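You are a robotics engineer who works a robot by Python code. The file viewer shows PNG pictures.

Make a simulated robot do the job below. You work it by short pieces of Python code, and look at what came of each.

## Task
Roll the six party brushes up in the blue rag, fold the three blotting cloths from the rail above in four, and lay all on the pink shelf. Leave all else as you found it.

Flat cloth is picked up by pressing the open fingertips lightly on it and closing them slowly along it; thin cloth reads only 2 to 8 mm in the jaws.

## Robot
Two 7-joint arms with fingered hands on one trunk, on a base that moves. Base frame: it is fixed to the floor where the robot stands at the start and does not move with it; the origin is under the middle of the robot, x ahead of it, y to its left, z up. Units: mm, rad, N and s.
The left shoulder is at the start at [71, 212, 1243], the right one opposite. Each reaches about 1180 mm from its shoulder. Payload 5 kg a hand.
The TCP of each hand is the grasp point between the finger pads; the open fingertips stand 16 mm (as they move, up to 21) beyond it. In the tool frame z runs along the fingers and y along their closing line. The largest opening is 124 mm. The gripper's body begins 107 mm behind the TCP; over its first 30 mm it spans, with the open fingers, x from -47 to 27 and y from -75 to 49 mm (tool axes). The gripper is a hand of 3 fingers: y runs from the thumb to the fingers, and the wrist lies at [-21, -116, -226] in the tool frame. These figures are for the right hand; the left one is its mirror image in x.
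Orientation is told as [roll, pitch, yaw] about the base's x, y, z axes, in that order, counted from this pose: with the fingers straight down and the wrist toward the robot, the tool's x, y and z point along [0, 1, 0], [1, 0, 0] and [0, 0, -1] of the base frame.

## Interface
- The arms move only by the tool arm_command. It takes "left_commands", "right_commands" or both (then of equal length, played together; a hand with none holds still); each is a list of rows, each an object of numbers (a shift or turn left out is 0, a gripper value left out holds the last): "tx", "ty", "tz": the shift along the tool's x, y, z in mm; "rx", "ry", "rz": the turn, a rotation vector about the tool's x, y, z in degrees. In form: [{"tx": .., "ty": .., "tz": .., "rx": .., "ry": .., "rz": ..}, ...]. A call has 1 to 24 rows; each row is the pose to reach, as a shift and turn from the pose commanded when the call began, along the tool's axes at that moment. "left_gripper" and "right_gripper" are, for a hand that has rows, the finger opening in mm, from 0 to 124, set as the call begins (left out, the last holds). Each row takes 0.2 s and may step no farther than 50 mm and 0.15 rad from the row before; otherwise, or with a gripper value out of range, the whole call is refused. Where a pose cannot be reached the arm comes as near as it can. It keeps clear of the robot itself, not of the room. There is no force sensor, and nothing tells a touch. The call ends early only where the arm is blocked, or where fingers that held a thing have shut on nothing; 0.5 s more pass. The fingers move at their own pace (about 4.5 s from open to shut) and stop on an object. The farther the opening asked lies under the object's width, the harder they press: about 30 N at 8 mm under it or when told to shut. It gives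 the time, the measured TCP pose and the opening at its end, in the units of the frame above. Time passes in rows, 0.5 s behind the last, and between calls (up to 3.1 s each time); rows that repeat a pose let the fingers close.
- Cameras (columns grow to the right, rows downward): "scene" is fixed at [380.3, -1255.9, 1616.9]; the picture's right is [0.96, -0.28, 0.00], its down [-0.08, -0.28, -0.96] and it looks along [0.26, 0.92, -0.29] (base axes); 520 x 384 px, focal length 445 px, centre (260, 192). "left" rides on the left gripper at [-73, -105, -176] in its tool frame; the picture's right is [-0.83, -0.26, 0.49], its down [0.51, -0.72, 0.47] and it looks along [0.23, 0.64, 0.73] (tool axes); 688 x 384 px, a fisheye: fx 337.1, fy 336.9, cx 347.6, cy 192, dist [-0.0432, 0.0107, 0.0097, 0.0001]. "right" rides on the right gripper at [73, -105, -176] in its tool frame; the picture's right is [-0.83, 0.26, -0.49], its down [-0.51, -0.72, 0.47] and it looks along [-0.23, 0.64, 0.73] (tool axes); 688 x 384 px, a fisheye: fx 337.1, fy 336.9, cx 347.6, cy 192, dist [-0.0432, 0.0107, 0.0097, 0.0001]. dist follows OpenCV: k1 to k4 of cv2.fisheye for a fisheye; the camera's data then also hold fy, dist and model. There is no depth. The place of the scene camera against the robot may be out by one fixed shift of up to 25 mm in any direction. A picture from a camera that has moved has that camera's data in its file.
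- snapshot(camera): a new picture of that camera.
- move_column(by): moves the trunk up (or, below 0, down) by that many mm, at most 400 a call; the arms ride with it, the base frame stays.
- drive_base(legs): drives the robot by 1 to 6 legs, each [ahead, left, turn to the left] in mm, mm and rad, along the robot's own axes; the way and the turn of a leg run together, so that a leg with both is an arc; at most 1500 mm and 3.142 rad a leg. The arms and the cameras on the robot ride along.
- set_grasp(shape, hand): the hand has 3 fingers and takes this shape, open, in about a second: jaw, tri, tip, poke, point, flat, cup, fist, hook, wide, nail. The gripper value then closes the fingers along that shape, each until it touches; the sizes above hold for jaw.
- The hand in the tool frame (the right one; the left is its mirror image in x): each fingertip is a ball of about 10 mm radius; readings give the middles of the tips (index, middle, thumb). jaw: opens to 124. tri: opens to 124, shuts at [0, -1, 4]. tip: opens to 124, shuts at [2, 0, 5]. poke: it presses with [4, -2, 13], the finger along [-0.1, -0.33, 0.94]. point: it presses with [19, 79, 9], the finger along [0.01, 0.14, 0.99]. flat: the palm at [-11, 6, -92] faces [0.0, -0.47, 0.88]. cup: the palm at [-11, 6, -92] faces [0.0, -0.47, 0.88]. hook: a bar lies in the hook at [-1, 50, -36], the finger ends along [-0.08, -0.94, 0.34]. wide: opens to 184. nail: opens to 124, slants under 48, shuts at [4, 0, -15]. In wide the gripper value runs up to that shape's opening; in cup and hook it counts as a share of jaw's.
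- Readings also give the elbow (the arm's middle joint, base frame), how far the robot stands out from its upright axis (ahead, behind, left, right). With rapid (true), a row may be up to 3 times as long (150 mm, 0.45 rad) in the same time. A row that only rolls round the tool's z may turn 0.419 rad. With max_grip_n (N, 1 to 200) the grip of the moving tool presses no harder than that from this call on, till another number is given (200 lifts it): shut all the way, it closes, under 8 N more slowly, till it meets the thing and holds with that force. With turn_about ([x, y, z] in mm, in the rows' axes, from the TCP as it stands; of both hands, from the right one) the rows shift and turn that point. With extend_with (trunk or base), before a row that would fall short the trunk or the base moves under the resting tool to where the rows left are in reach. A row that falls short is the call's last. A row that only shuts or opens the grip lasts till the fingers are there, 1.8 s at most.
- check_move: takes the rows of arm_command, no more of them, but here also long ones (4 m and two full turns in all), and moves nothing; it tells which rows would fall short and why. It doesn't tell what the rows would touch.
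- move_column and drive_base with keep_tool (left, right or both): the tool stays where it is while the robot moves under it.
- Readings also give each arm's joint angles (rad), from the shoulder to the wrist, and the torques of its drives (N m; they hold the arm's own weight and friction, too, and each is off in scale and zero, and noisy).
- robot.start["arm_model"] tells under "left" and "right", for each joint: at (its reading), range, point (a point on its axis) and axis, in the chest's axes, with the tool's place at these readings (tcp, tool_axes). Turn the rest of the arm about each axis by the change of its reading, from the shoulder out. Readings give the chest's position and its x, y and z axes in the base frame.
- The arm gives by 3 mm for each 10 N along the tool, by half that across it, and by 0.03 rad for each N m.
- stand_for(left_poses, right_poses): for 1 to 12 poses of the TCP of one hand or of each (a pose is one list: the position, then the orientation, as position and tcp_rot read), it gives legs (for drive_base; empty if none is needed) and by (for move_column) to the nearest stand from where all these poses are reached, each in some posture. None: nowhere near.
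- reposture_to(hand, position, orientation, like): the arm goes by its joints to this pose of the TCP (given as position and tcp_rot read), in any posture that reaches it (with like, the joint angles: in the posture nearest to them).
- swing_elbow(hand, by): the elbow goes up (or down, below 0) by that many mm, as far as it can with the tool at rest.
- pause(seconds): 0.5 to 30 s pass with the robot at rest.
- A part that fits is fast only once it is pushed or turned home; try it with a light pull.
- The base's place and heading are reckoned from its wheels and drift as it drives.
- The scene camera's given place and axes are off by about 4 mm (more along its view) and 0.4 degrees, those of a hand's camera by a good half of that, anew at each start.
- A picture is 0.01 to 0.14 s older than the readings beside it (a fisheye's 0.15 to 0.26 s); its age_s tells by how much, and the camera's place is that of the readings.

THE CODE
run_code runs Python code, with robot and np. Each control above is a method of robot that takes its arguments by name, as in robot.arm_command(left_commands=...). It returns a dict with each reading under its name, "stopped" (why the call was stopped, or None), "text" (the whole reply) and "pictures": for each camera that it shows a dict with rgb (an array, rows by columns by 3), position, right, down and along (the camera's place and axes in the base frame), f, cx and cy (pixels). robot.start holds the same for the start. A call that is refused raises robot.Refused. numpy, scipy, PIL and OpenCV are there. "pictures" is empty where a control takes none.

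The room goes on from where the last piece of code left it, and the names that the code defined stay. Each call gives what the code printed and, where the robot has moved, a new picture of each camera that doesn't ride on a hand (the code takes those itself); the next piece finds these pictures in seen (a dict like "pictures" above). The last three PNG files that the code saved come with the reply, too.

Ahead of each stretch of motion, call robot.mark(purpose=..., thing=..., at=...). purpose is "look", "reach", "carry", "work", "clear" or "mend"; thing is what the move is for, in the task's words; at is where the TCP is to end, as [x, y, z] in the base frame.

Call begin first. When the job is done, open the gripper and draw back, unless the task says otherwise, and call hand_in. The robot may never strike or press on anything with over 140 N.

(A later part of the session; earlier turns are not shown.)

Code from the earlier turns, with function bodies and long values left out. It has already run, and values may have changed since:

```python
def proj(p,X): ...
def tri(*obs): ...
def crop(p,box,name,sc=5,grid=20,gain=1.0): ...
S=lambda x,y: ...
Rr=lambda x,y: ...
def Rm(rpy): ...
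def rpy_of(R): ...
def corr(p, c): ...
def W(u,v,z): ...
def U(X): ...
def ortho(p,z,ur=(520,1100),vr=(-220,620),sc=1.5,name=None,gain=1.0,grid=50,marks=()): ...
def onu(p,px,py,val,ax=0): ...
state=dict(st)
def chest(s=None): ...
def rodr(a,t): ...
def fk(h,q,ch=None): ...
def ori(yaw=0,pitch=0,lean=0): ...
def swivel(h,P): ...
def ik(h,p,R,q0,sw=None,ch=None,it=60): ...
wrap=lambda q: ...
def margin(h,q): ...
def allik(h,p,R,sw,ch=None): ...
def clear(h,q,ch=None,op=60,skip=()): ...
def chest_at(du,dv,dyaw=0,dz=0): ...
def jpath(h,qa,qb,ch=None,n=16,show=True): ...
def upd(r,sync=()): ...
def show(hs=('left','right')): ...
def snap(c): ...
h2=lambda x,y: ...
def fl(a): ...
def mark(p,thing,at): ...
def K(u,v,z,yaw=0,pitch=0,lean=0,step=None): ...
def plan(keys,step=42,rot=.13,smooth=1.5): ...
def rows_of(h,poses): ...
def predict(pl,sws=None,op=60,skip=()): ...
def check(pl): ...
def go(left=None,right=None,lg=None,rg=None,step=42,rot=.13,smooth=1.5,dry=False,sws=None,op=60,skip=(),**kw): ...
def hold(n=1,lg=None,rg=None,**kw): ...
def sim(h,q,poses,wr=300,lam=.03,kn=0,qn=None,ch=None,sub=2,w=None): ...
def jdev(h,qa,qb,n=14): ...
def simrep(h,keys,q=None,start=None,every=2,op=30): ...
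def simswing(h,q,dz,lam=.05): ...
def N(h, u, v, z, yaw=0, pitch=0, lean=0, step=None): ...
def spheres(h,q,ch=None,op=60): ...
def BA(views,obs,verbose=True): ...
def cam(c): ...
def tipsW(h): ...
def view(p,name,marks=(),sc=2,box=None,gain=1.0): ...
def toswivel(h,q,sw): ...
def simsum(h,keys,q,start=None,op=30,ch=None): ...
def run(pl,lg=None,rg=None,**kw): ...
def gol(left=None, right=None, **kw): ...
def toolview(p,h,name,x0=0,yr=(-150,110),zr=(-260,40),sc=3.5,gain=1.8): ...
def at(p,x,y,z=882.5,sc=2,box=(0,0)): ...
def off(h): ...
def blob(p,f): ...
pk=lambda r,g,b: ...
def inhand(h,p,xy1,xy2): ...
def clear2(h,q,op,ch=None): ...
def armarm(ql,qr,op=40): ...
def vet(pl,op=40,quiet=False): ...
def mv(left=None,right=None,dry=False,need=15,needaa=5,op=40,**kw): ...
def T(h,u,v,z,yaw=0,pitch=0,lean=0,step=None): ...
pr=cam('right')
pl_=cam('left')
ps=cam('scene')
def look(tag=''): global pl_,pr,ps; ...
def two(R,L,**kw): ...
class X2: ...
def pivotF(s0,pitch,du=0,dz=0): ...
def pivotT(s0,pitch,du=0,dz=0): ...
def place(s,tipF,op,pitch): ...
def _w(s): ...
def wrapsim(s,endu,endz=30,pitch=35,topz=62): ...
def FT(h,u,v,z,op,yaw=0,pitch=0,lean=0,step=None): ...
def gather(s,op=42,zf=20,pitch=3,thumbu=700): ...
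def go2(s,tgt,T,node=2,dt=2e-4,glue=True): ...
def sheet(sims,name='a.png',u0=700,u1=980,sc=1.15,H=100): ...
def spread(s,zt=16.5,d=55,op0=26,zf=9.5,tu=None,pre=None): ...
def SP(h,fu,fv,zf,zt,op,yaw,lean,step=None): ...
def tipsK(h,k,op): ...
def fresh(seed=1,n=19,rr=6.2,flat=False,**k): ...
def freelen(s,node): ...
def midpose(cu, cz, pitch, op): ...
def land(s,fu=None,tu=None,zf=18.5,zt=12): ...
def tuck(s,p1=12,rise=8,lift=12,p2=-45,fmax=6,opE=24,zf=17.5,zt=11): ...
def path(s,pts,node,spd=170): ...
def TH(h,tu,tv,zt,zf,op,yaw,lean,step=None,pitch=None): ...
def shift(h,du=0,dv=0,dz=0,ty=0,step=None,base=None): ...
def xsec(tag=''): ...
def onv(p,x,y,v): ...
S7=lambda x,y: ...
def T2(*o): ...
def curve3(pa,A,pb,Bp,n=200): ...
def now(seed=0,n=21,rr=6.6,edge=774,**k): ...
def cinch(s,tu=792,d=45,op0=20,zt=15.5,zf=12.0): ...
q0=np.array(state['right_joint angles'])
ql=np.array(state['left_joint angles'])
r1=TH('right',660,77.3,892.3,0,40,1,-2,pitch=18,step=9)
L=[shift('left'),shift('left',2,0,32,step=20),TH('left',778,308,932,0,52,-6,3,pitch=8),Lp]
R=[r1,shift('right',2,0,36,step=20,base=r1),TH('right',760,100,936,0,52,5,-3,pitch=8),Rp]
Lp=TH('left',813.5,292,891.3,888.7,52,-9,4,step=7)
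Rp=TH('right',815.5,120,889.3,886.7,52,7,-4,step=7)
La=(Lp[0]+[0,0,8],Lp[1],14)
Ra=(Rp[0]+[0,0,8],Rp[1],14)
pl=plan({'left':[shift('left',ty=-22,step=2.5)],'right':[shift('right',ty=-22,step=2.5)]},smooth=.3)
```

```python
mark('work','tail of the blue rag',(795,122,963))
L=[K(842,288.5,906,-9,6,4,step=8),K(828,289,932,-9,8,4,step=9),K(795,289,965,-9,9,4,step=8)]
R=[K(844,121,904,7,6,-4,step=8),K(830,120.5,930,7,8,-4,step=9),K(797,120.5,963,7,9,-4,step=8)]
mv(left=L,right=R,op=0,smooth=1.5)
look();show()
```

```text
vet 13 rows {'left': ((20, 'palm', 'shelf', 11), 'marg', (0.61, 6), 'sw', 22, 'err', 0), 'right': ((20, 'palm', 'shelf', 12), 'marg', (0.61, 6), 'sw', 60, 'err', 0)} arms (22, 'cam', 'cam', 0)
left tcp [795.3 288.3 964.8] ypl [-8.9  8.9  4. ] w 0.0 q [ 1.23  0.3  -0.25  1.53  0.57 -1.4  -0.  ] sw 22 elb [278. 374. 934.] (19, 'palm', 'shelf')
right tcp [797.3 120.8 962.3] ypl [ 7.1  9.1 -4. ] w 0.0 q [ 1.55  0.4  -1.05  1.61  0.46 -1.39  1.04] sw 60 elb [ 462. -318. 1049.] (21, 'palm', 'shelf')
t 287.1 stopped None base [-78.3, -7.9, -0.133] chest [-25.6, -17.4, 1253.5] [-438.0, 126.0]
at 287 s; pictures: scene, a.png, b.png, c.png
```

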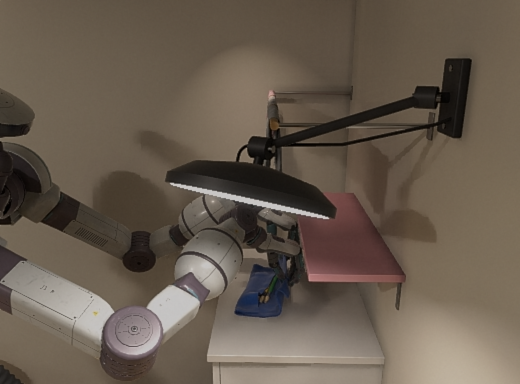

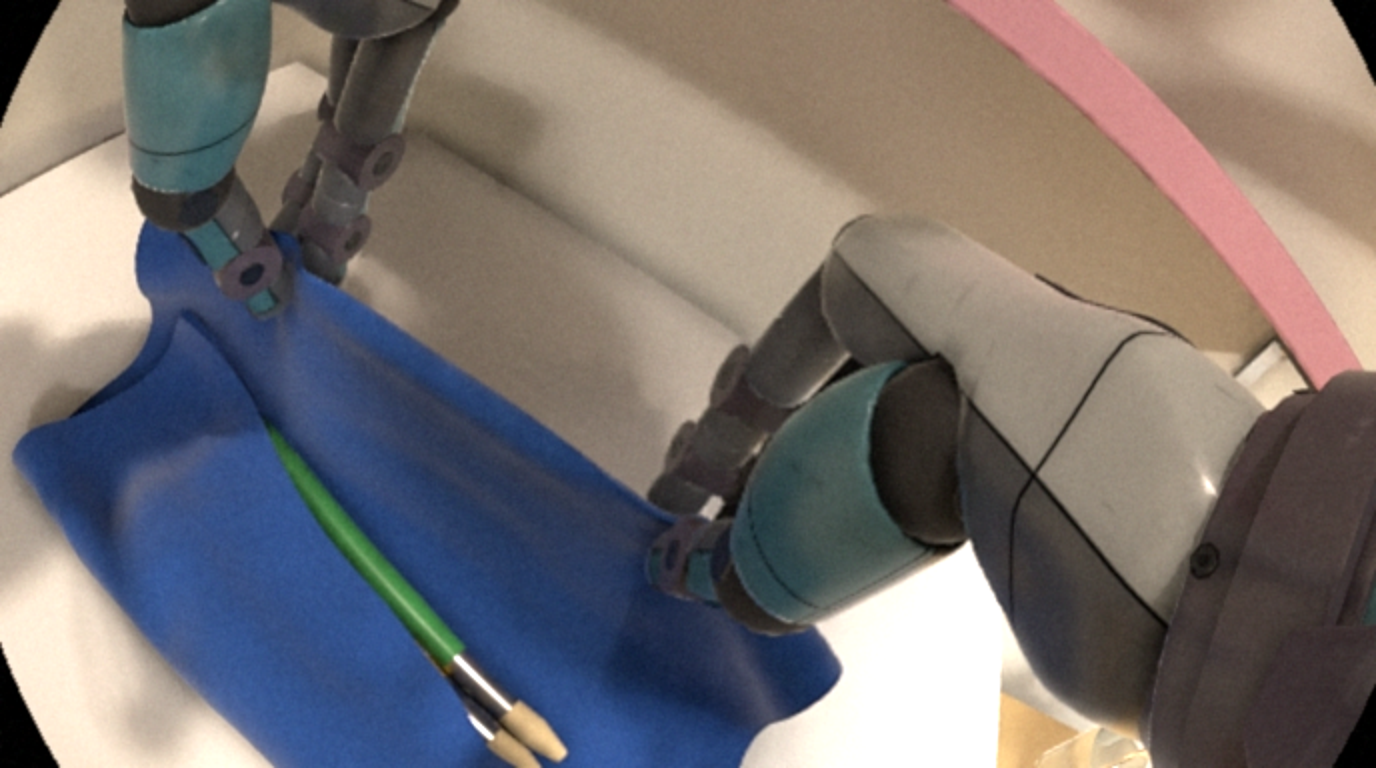

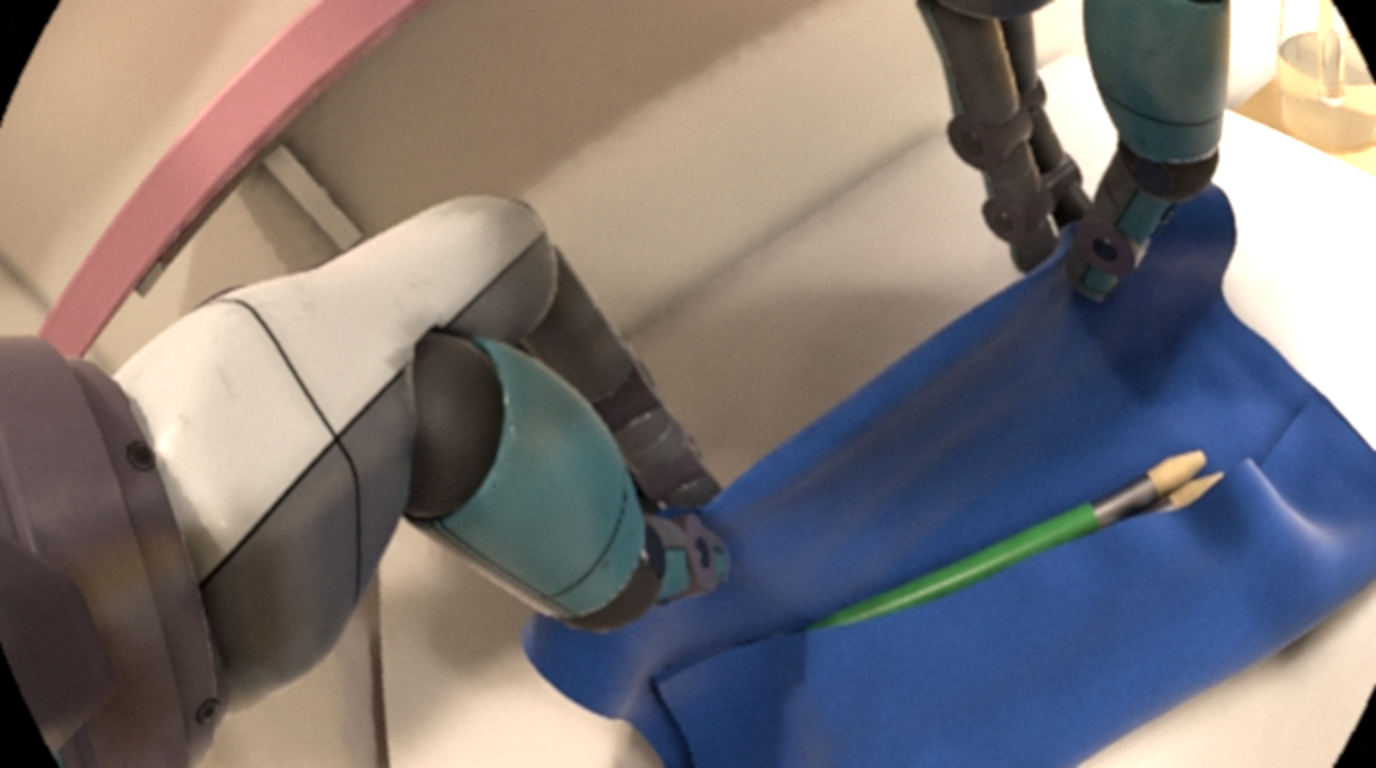

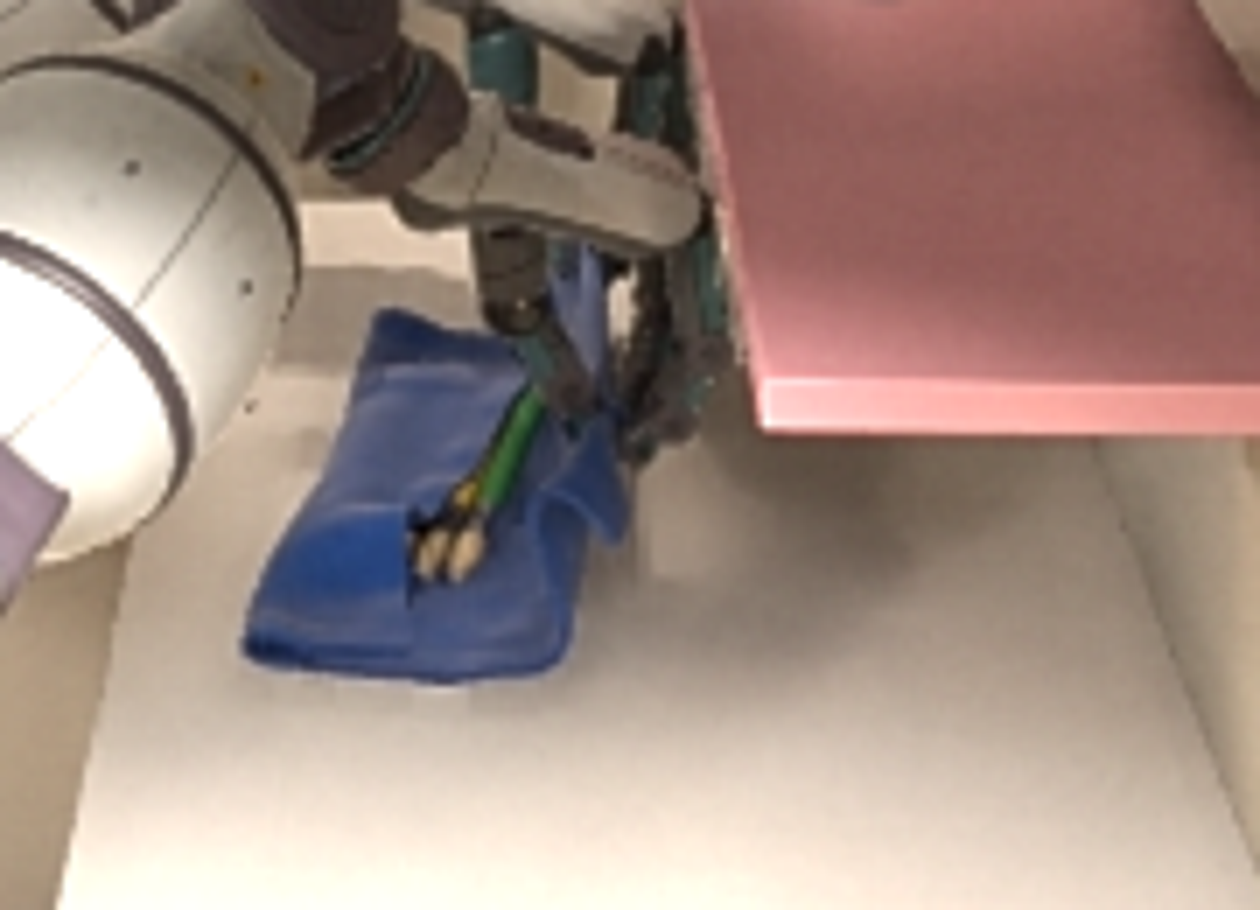

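```python
print('tip',T2((pr,*h2(564,755)),(pl_,*h2(1203,458))))
print('ferrule',T2((pr,*h2(452,660)),(pl_,*h2(1093,516))))
print('left visible',T2((pr,*h2(268,424)),(pl_,*h2(812,627))))
print('flap corner L',T2((pr,*h2(186,311)),(pl_,*h2(656,681))))
ortho(pr,888,ur=(600,880),vr=(20,390),sc=2.7,name='a.png',gain=1.8,grid=25)
ortho(pl_,890,ur=(600,880),vr=(20,390),sc=2.7,name='b.png',gain=1.8,grid=25);None
```

```text
tip (array([733., 112., 882.]), [1.0, 1.0])
ferrule (array([745., 165., 884.]), [0.7, 0.7])
left visible (array([775., 279., 893.]), [0.1, 0.1])
flap corner L (array([782., 342., 906.]), [0.3, 0.3])
at 287 s; pictures: a.png, b.png
```

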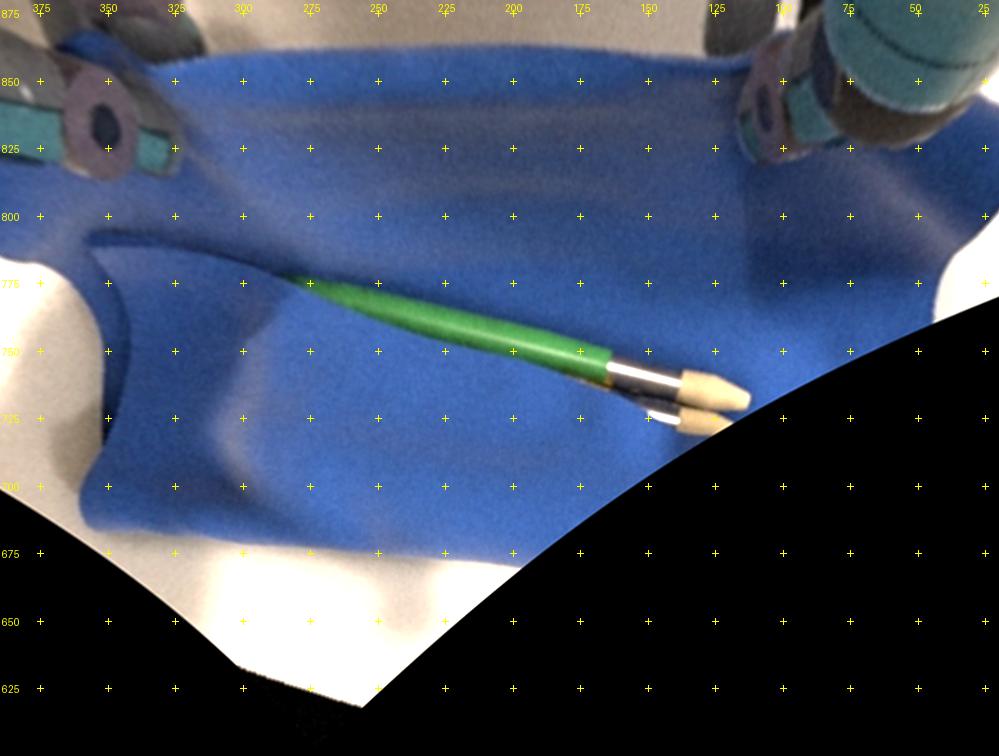

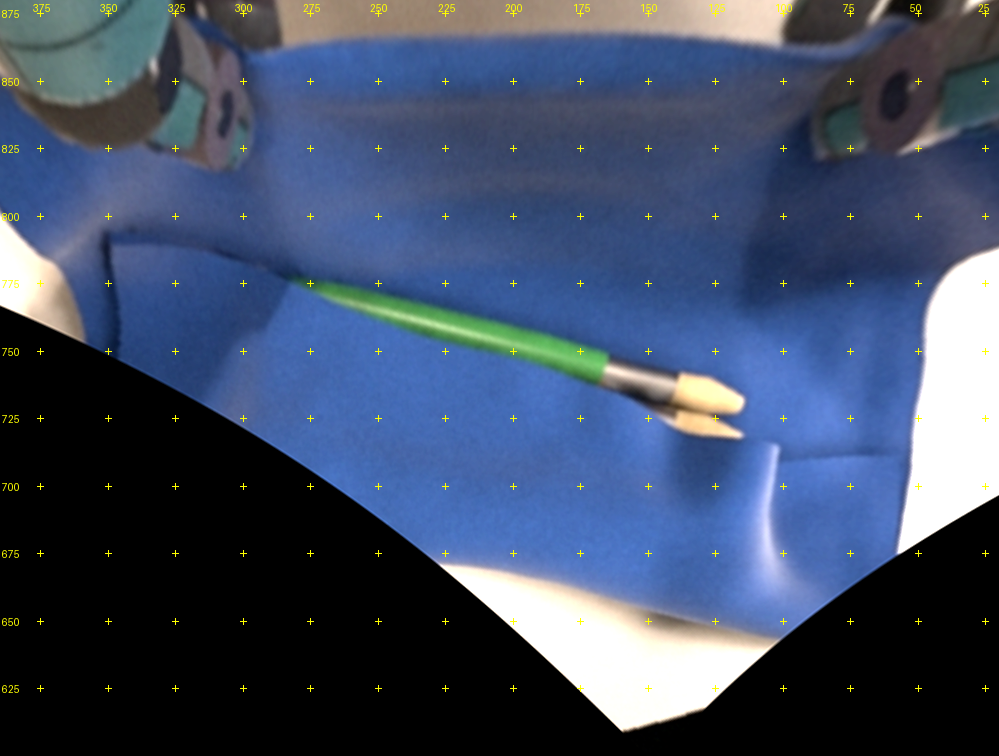

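```python
mark('work','tail of the blue rag',(768,122,992))
mv(left=[K(766,289,995,-9,12,4,step=7)],right=[K(768,120.5,992,7,12,-4,step=7)],op=0,smooth=1.)
look()
def oo(ur=(600,860),z=888):
    ortho(pr,z,ur=ur,vr=(20,390),sc=2.7,name='a.png',gain=1.8,grid=25)
    ortho(pl_,z+2,ur=ur,vr=(20,390),sc=2.7,name='b.png',gain=1.8,grid=25)
oo()
```

```text
vet 7 rows {'left': ((19, 'palm', 'shelf', 0), 'marg', (0.58, 6), 'sw', 22, 'err', 0), 'right': ((20, 'palm', 'shelf', 0), 'marg', (0.55, 6), 'sw', 60, 'err', 0)} arms (30, 'cam', 'cam', 0)
at 289 s; pictures: scene, c.png, a.png, b.png
```

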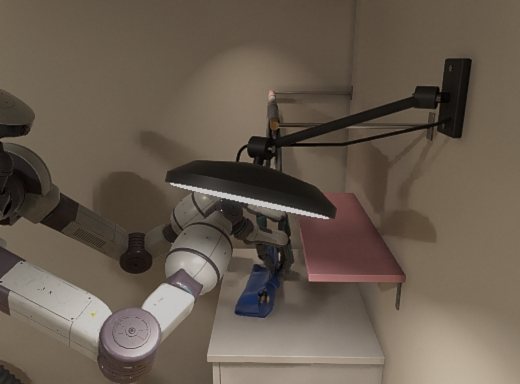

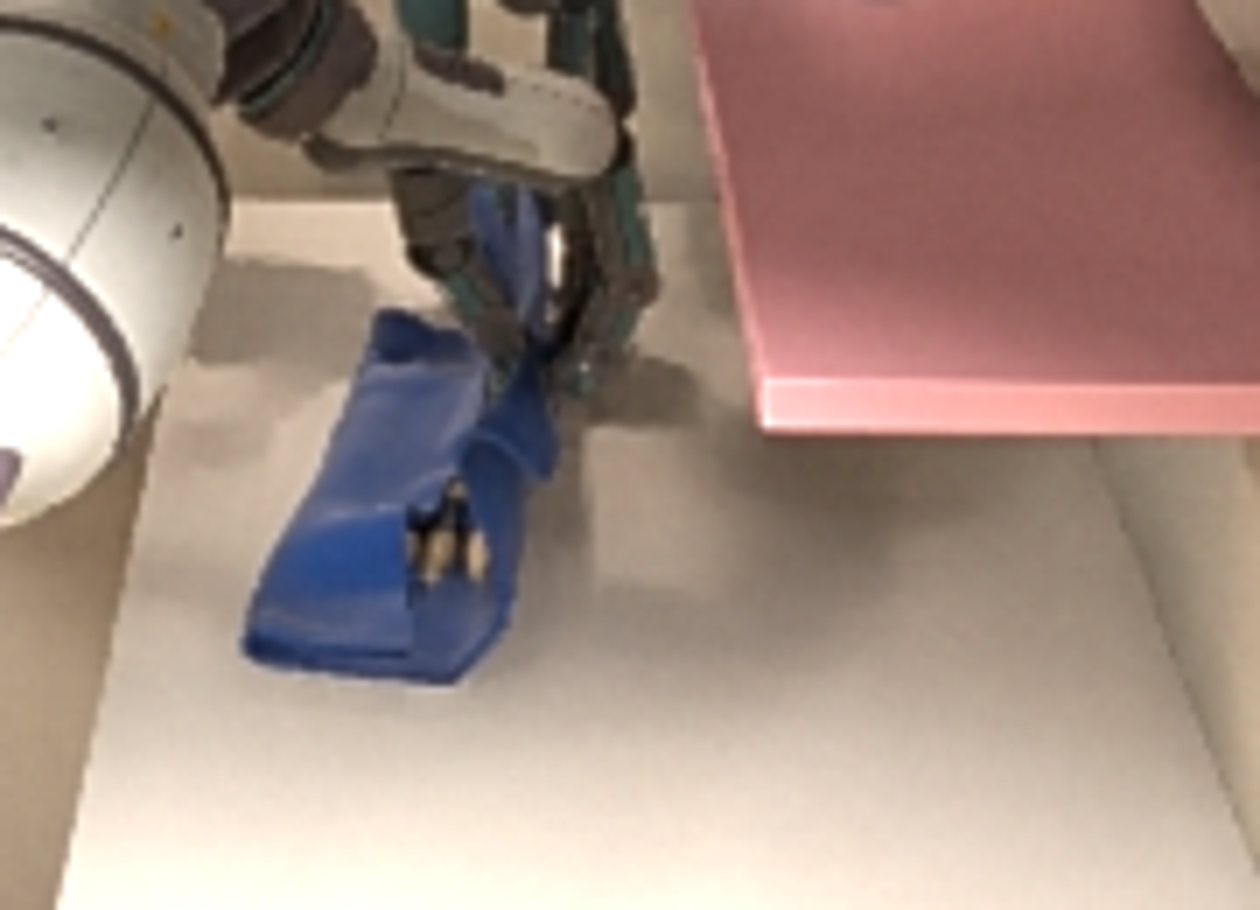

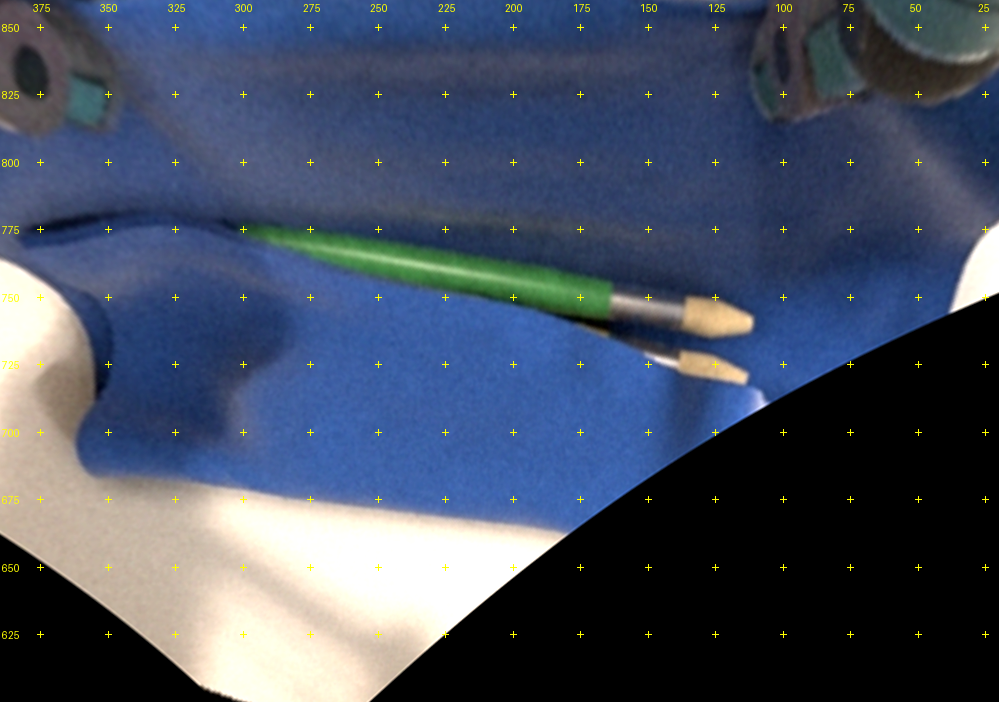

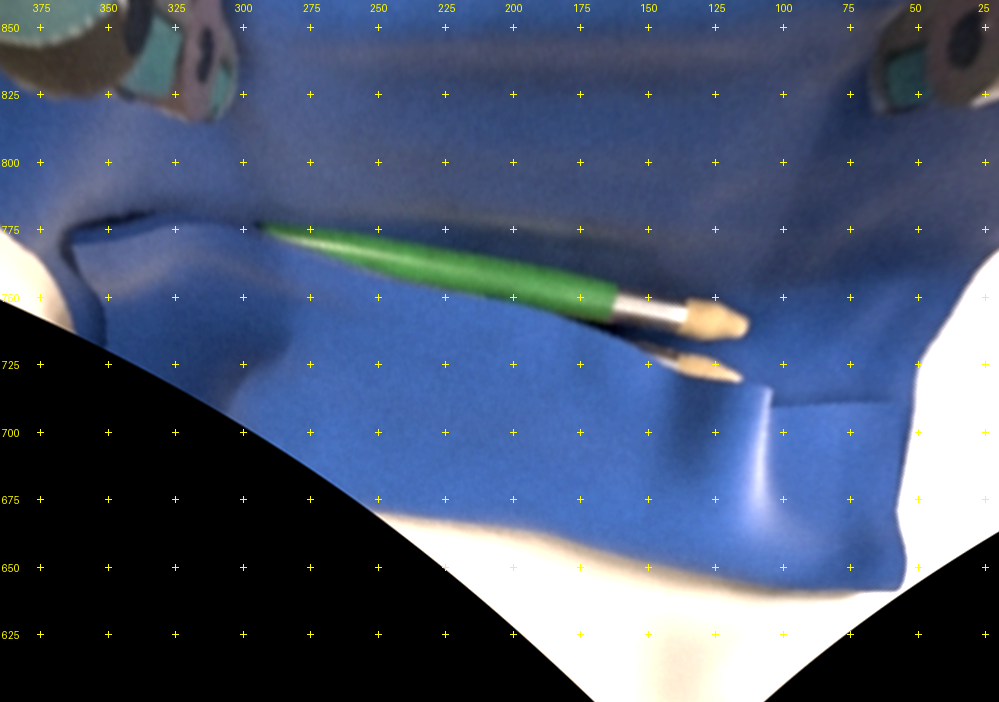

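```python
view(pr,'a.png',gain=1.7);view(pl_,'b.png',gain=1.7)
def OT(a,b,ur=(600,860),z=888,sc=2.7,v1=390):
    "triangulate a point picked in the two ortho pictures"
    A=W(ur[1]-a[1]/sc,v1-a[0]/sc,z);B=W(ur[1]-b[1]/sc,v1-b[0]/sc,z+2)
    return T2((pr,*proj(pr,A)),(pl_,*proj(pl_,B)))
print('tip',OT((753,322),(748,325)),'ferrule',OT((611,301),(616,303)),'end',OT((243,230),(262,227)),'flapcorner',OT((22,247),(72,244)),'ytip',OT((747,378),(741,378)))
```

```text
tip (array([742., 111., 885.]), [0.0, 0.0]) ferrule (array([745., 164., 895.]), [0.0, 0.0]) end (array([764., 290., 908.]), [0.7, 0.7]) flapcorner (array([744., 344., 933.]), [0.2, 0.2]) ytip (array([722., 113., 884.]), [0.4, 0.4])
at 289 s; pictures: a.png, b.png
```

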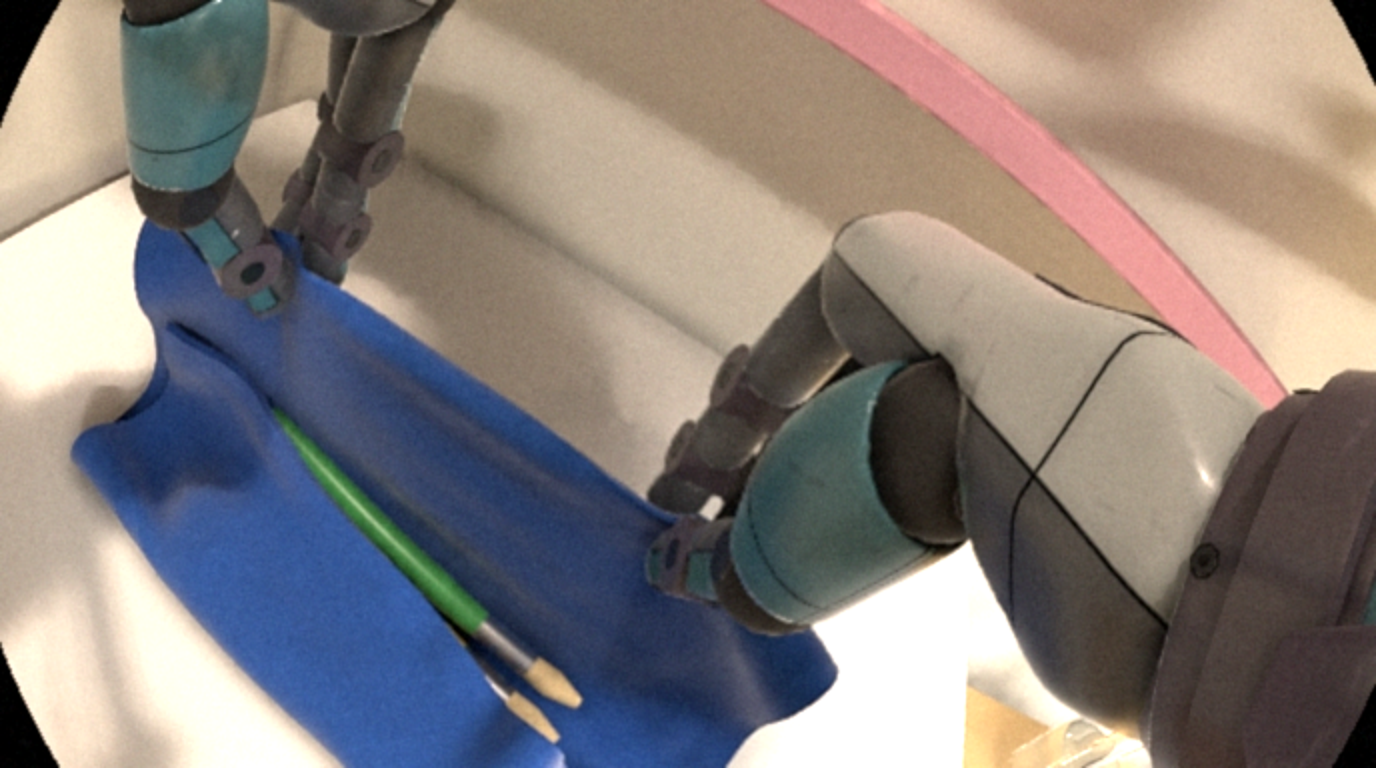

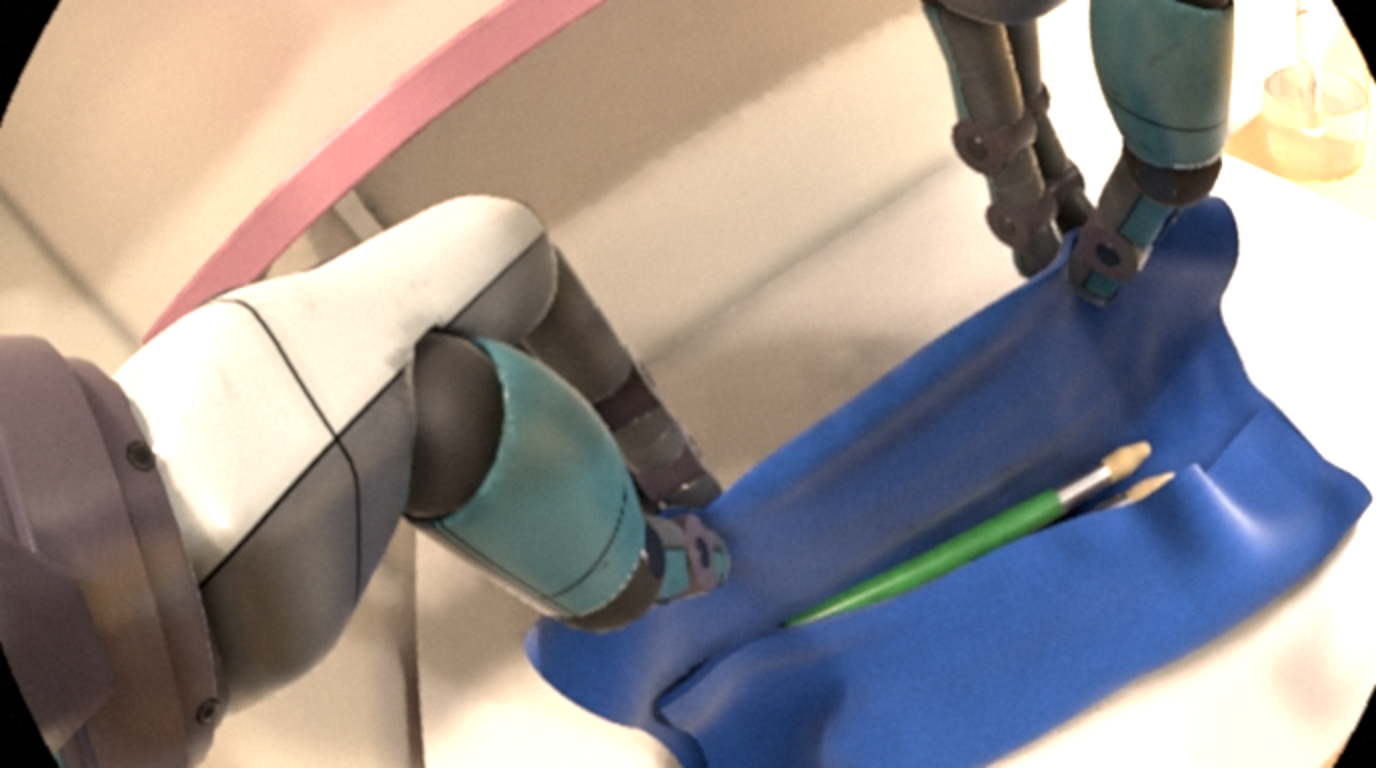

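```python
mark('work','tail of the blue rag',(742,124,1016))
mv(left=[K(764,286,993,-10,12,5,step=7)],right=[K(742,123,1016,4,12,-5,step=7)],op=0,smooth=1.)
look();oo()
```

```text
vet 7 rows {'left': ((34, 'palm', 'shelf', 0), 'marg', (0.58, 6), 'sw', 22, 'err', 0), 'right': ((35, 'palm', 'shelf', 0), 'marg', (0.45, 6), 'sw', 60, 'err', 0)} arms (30, 'cam', 'cam', 2)
at 291 s; pictures: scene, c.png, a.png, b.png
```

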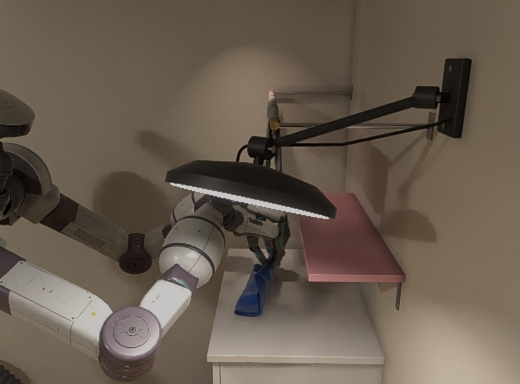

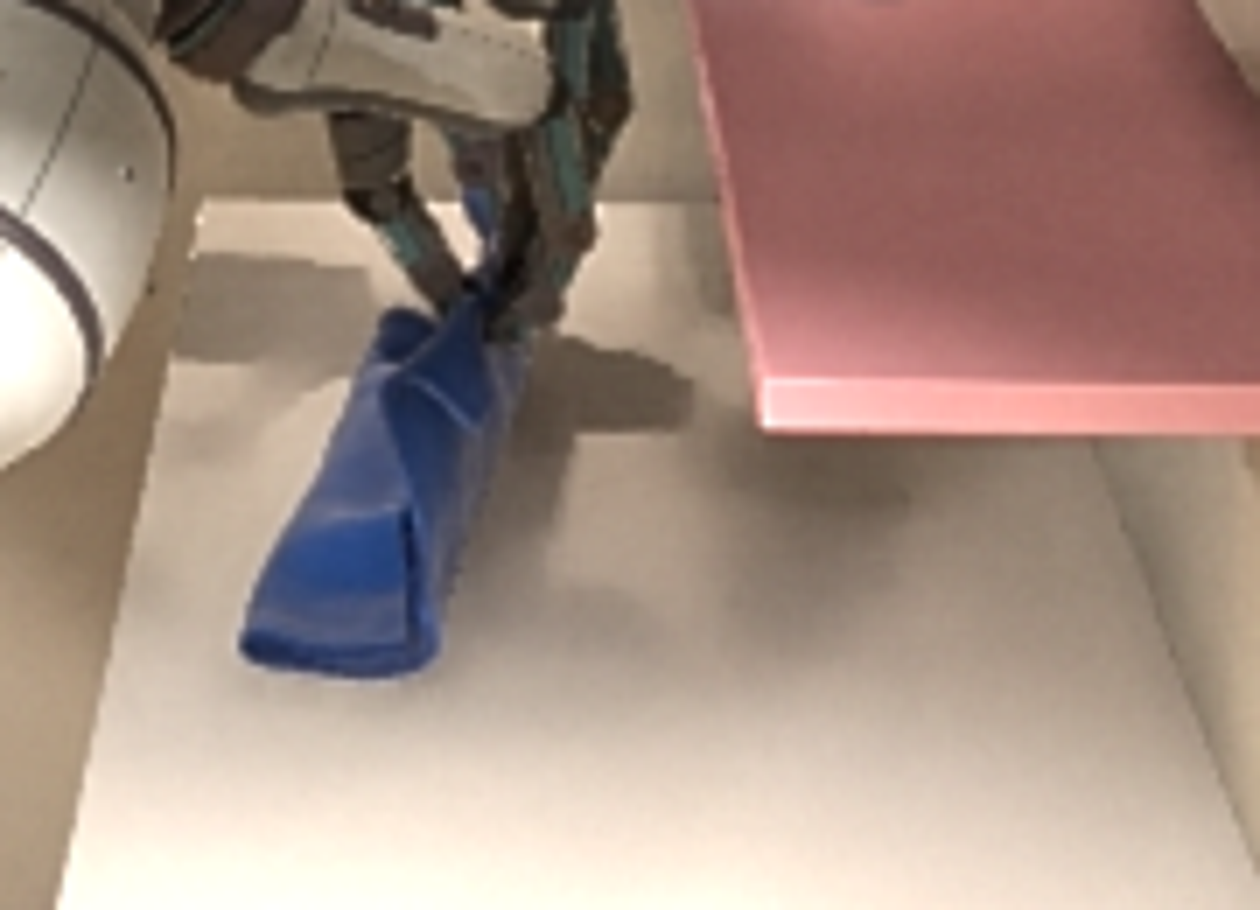

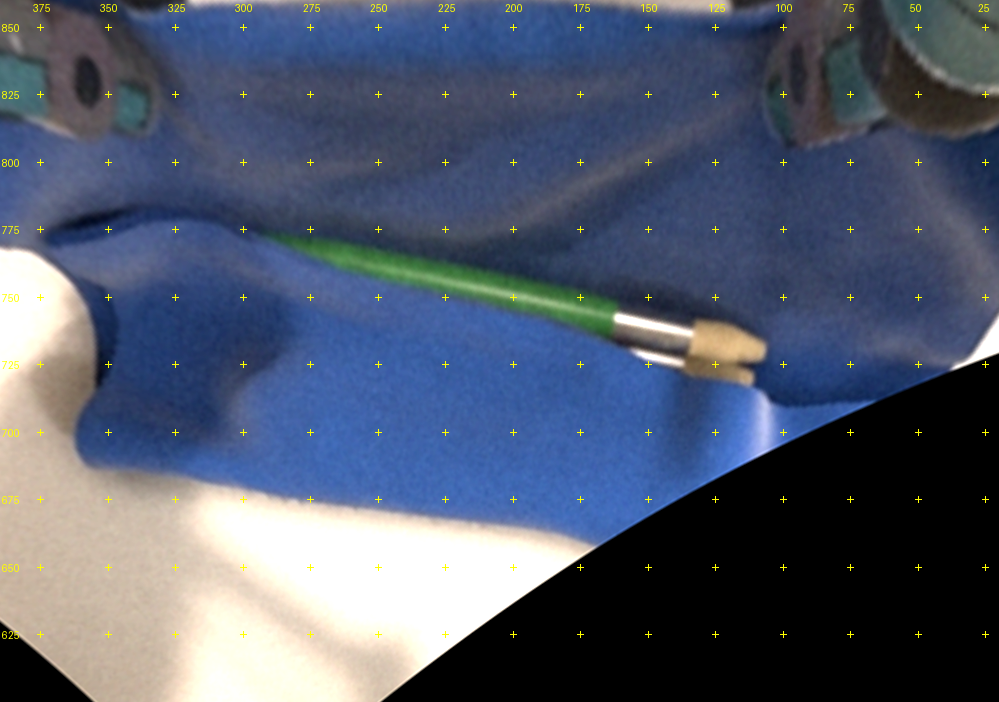

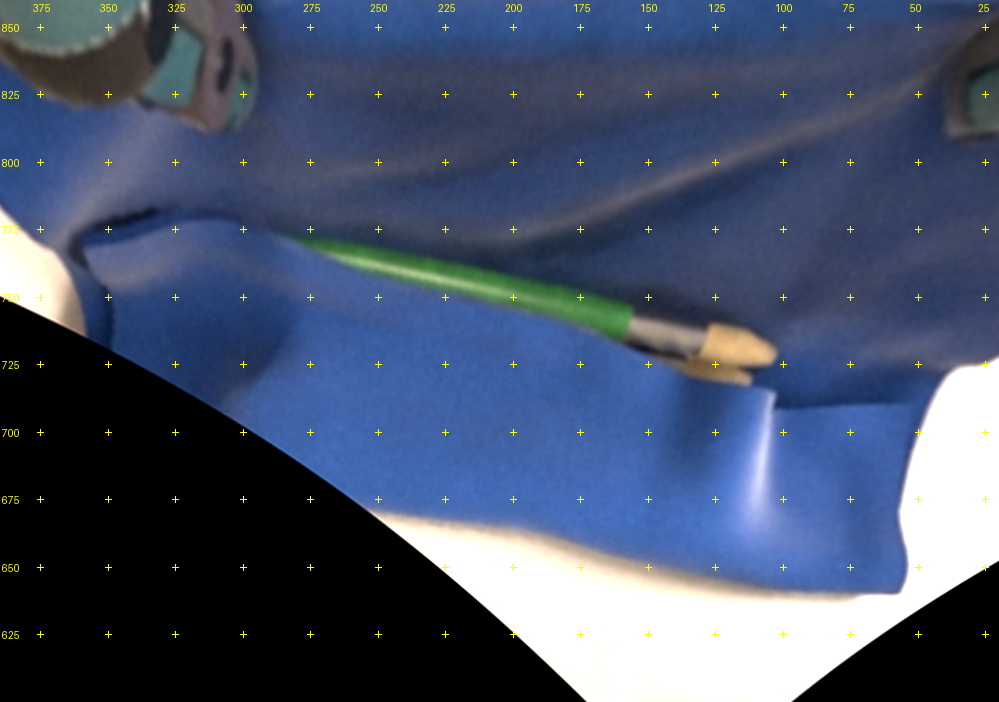

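```python
view(pr,'a.png',gain=1.7);view(pl_,'b.png',gain=1.7)
print('tip',OT((766,348),(776,353)),'ferrule',OT((616,318),(630,323)),'bristle base',OT((693,338),(705,341)),'flapcorner',OT((48,246),(84,246)),'ytip',OT((753,378),(752,380)),'tent',OT((768,394),(775,394)))
print(tipsW('left'),tipsW('right'))
```

```text
tip (array([724., 109., 902.]), [0.4, 0.4]) ferrule (array([733., 162., 905.]), [0.3, 0.3]) bristle base (array([728., 135., 903.]), [0.0, 0.0]) flapcorner (array([744., 342., 931.]), [0.3, 0.3]) ytip (array([719., 111., 890.]), [0.1, 0.1]) tent (array([711., 108., 898.]), [0.4, 0.4])
[[770.08227955 279.8974501  989.62130849]
 [771.33153859 300.15754178 986.7476285 ]
 [750.60579211 288.96492019 987.17030401]] [[ 752.04929229  133.51907885 1012.11866744]
 [ 748.72607566  109.07342779 1008.12037087]
 [ 730.87694648  123.69999325 1008.99339451]]
at 291 s; pictures: a.png, b.png
```

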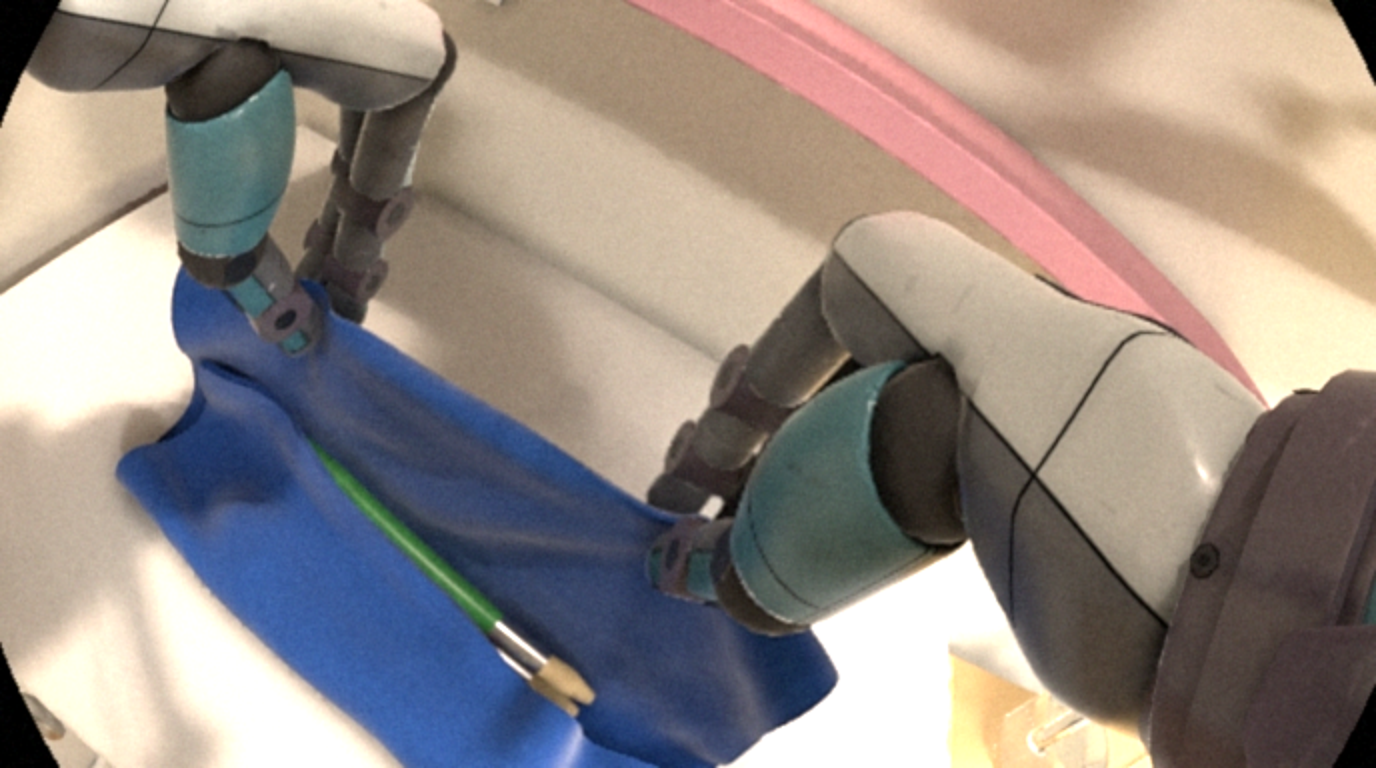

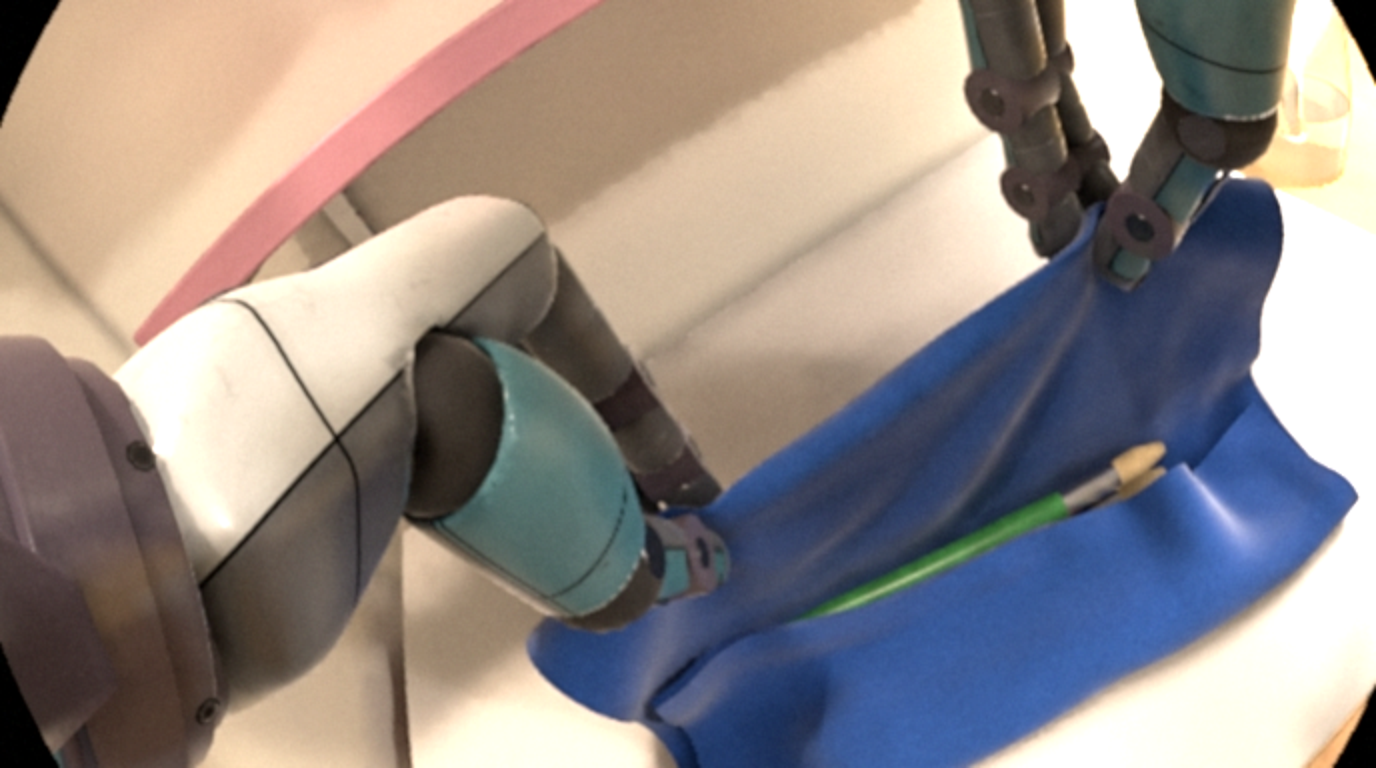

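```python
view(ps,'c.png',sc=18,box=(228,255,290,322),gain=2.3)
# calibrate the scene camera's offset on the flap's right corner and the tent corner
for nm,X in (('tent',(711,108,898)),('flapcornerR',(711,55,884)),('foldR',(640,57,885)),('foldL',(686,358,888))):
    print(nm,((proj(ps,W(*X))+.5-np.array([228,255]))*18).round())
```

```text
tent [556. 809.]
flapcornerR [ 550. 1057.]
foldR [ 112. 1041.]
foldL [456. 195.]
at 291 s; pictures: c.png
```

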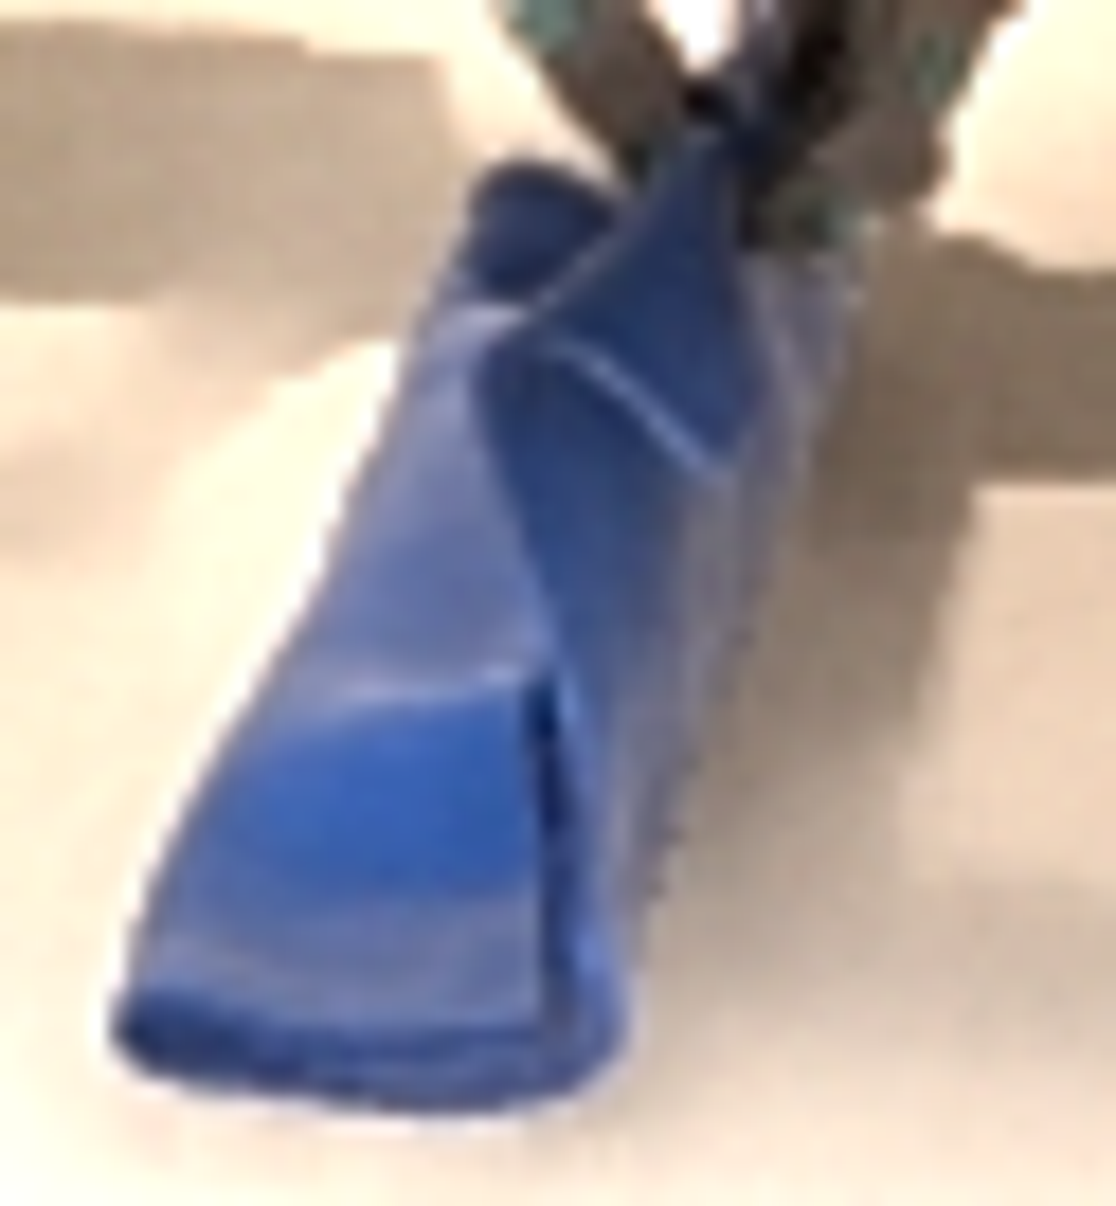

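```python
mark('work','tail of the blue rag',(714,124,1019))
mv(left=[K(738,286,996,-10,17,5,step=7)],right=[K(714,123,1019,4,17,-5,step=7)],op=0,smooth=1.)
look();oo(ur=(580,840));view(ps,'c.png',sc=16,box=(222,250,290,322),gain=2.3)
```

```text
vet 6 rows {'left': ((39, 'palm', 'shelf', 0), 'marg', (0.58, 6), 'sw', 21, 'err', 0), 'right': ((59, 'knuckle', 'shelf', 0), 'marg', (0.42, 6), 'sw', 60, 'err', 0)} arms (33, 'cam', 'cam', 0)
at 294 s; pictures: scene, a.png, b.png, c.png
```

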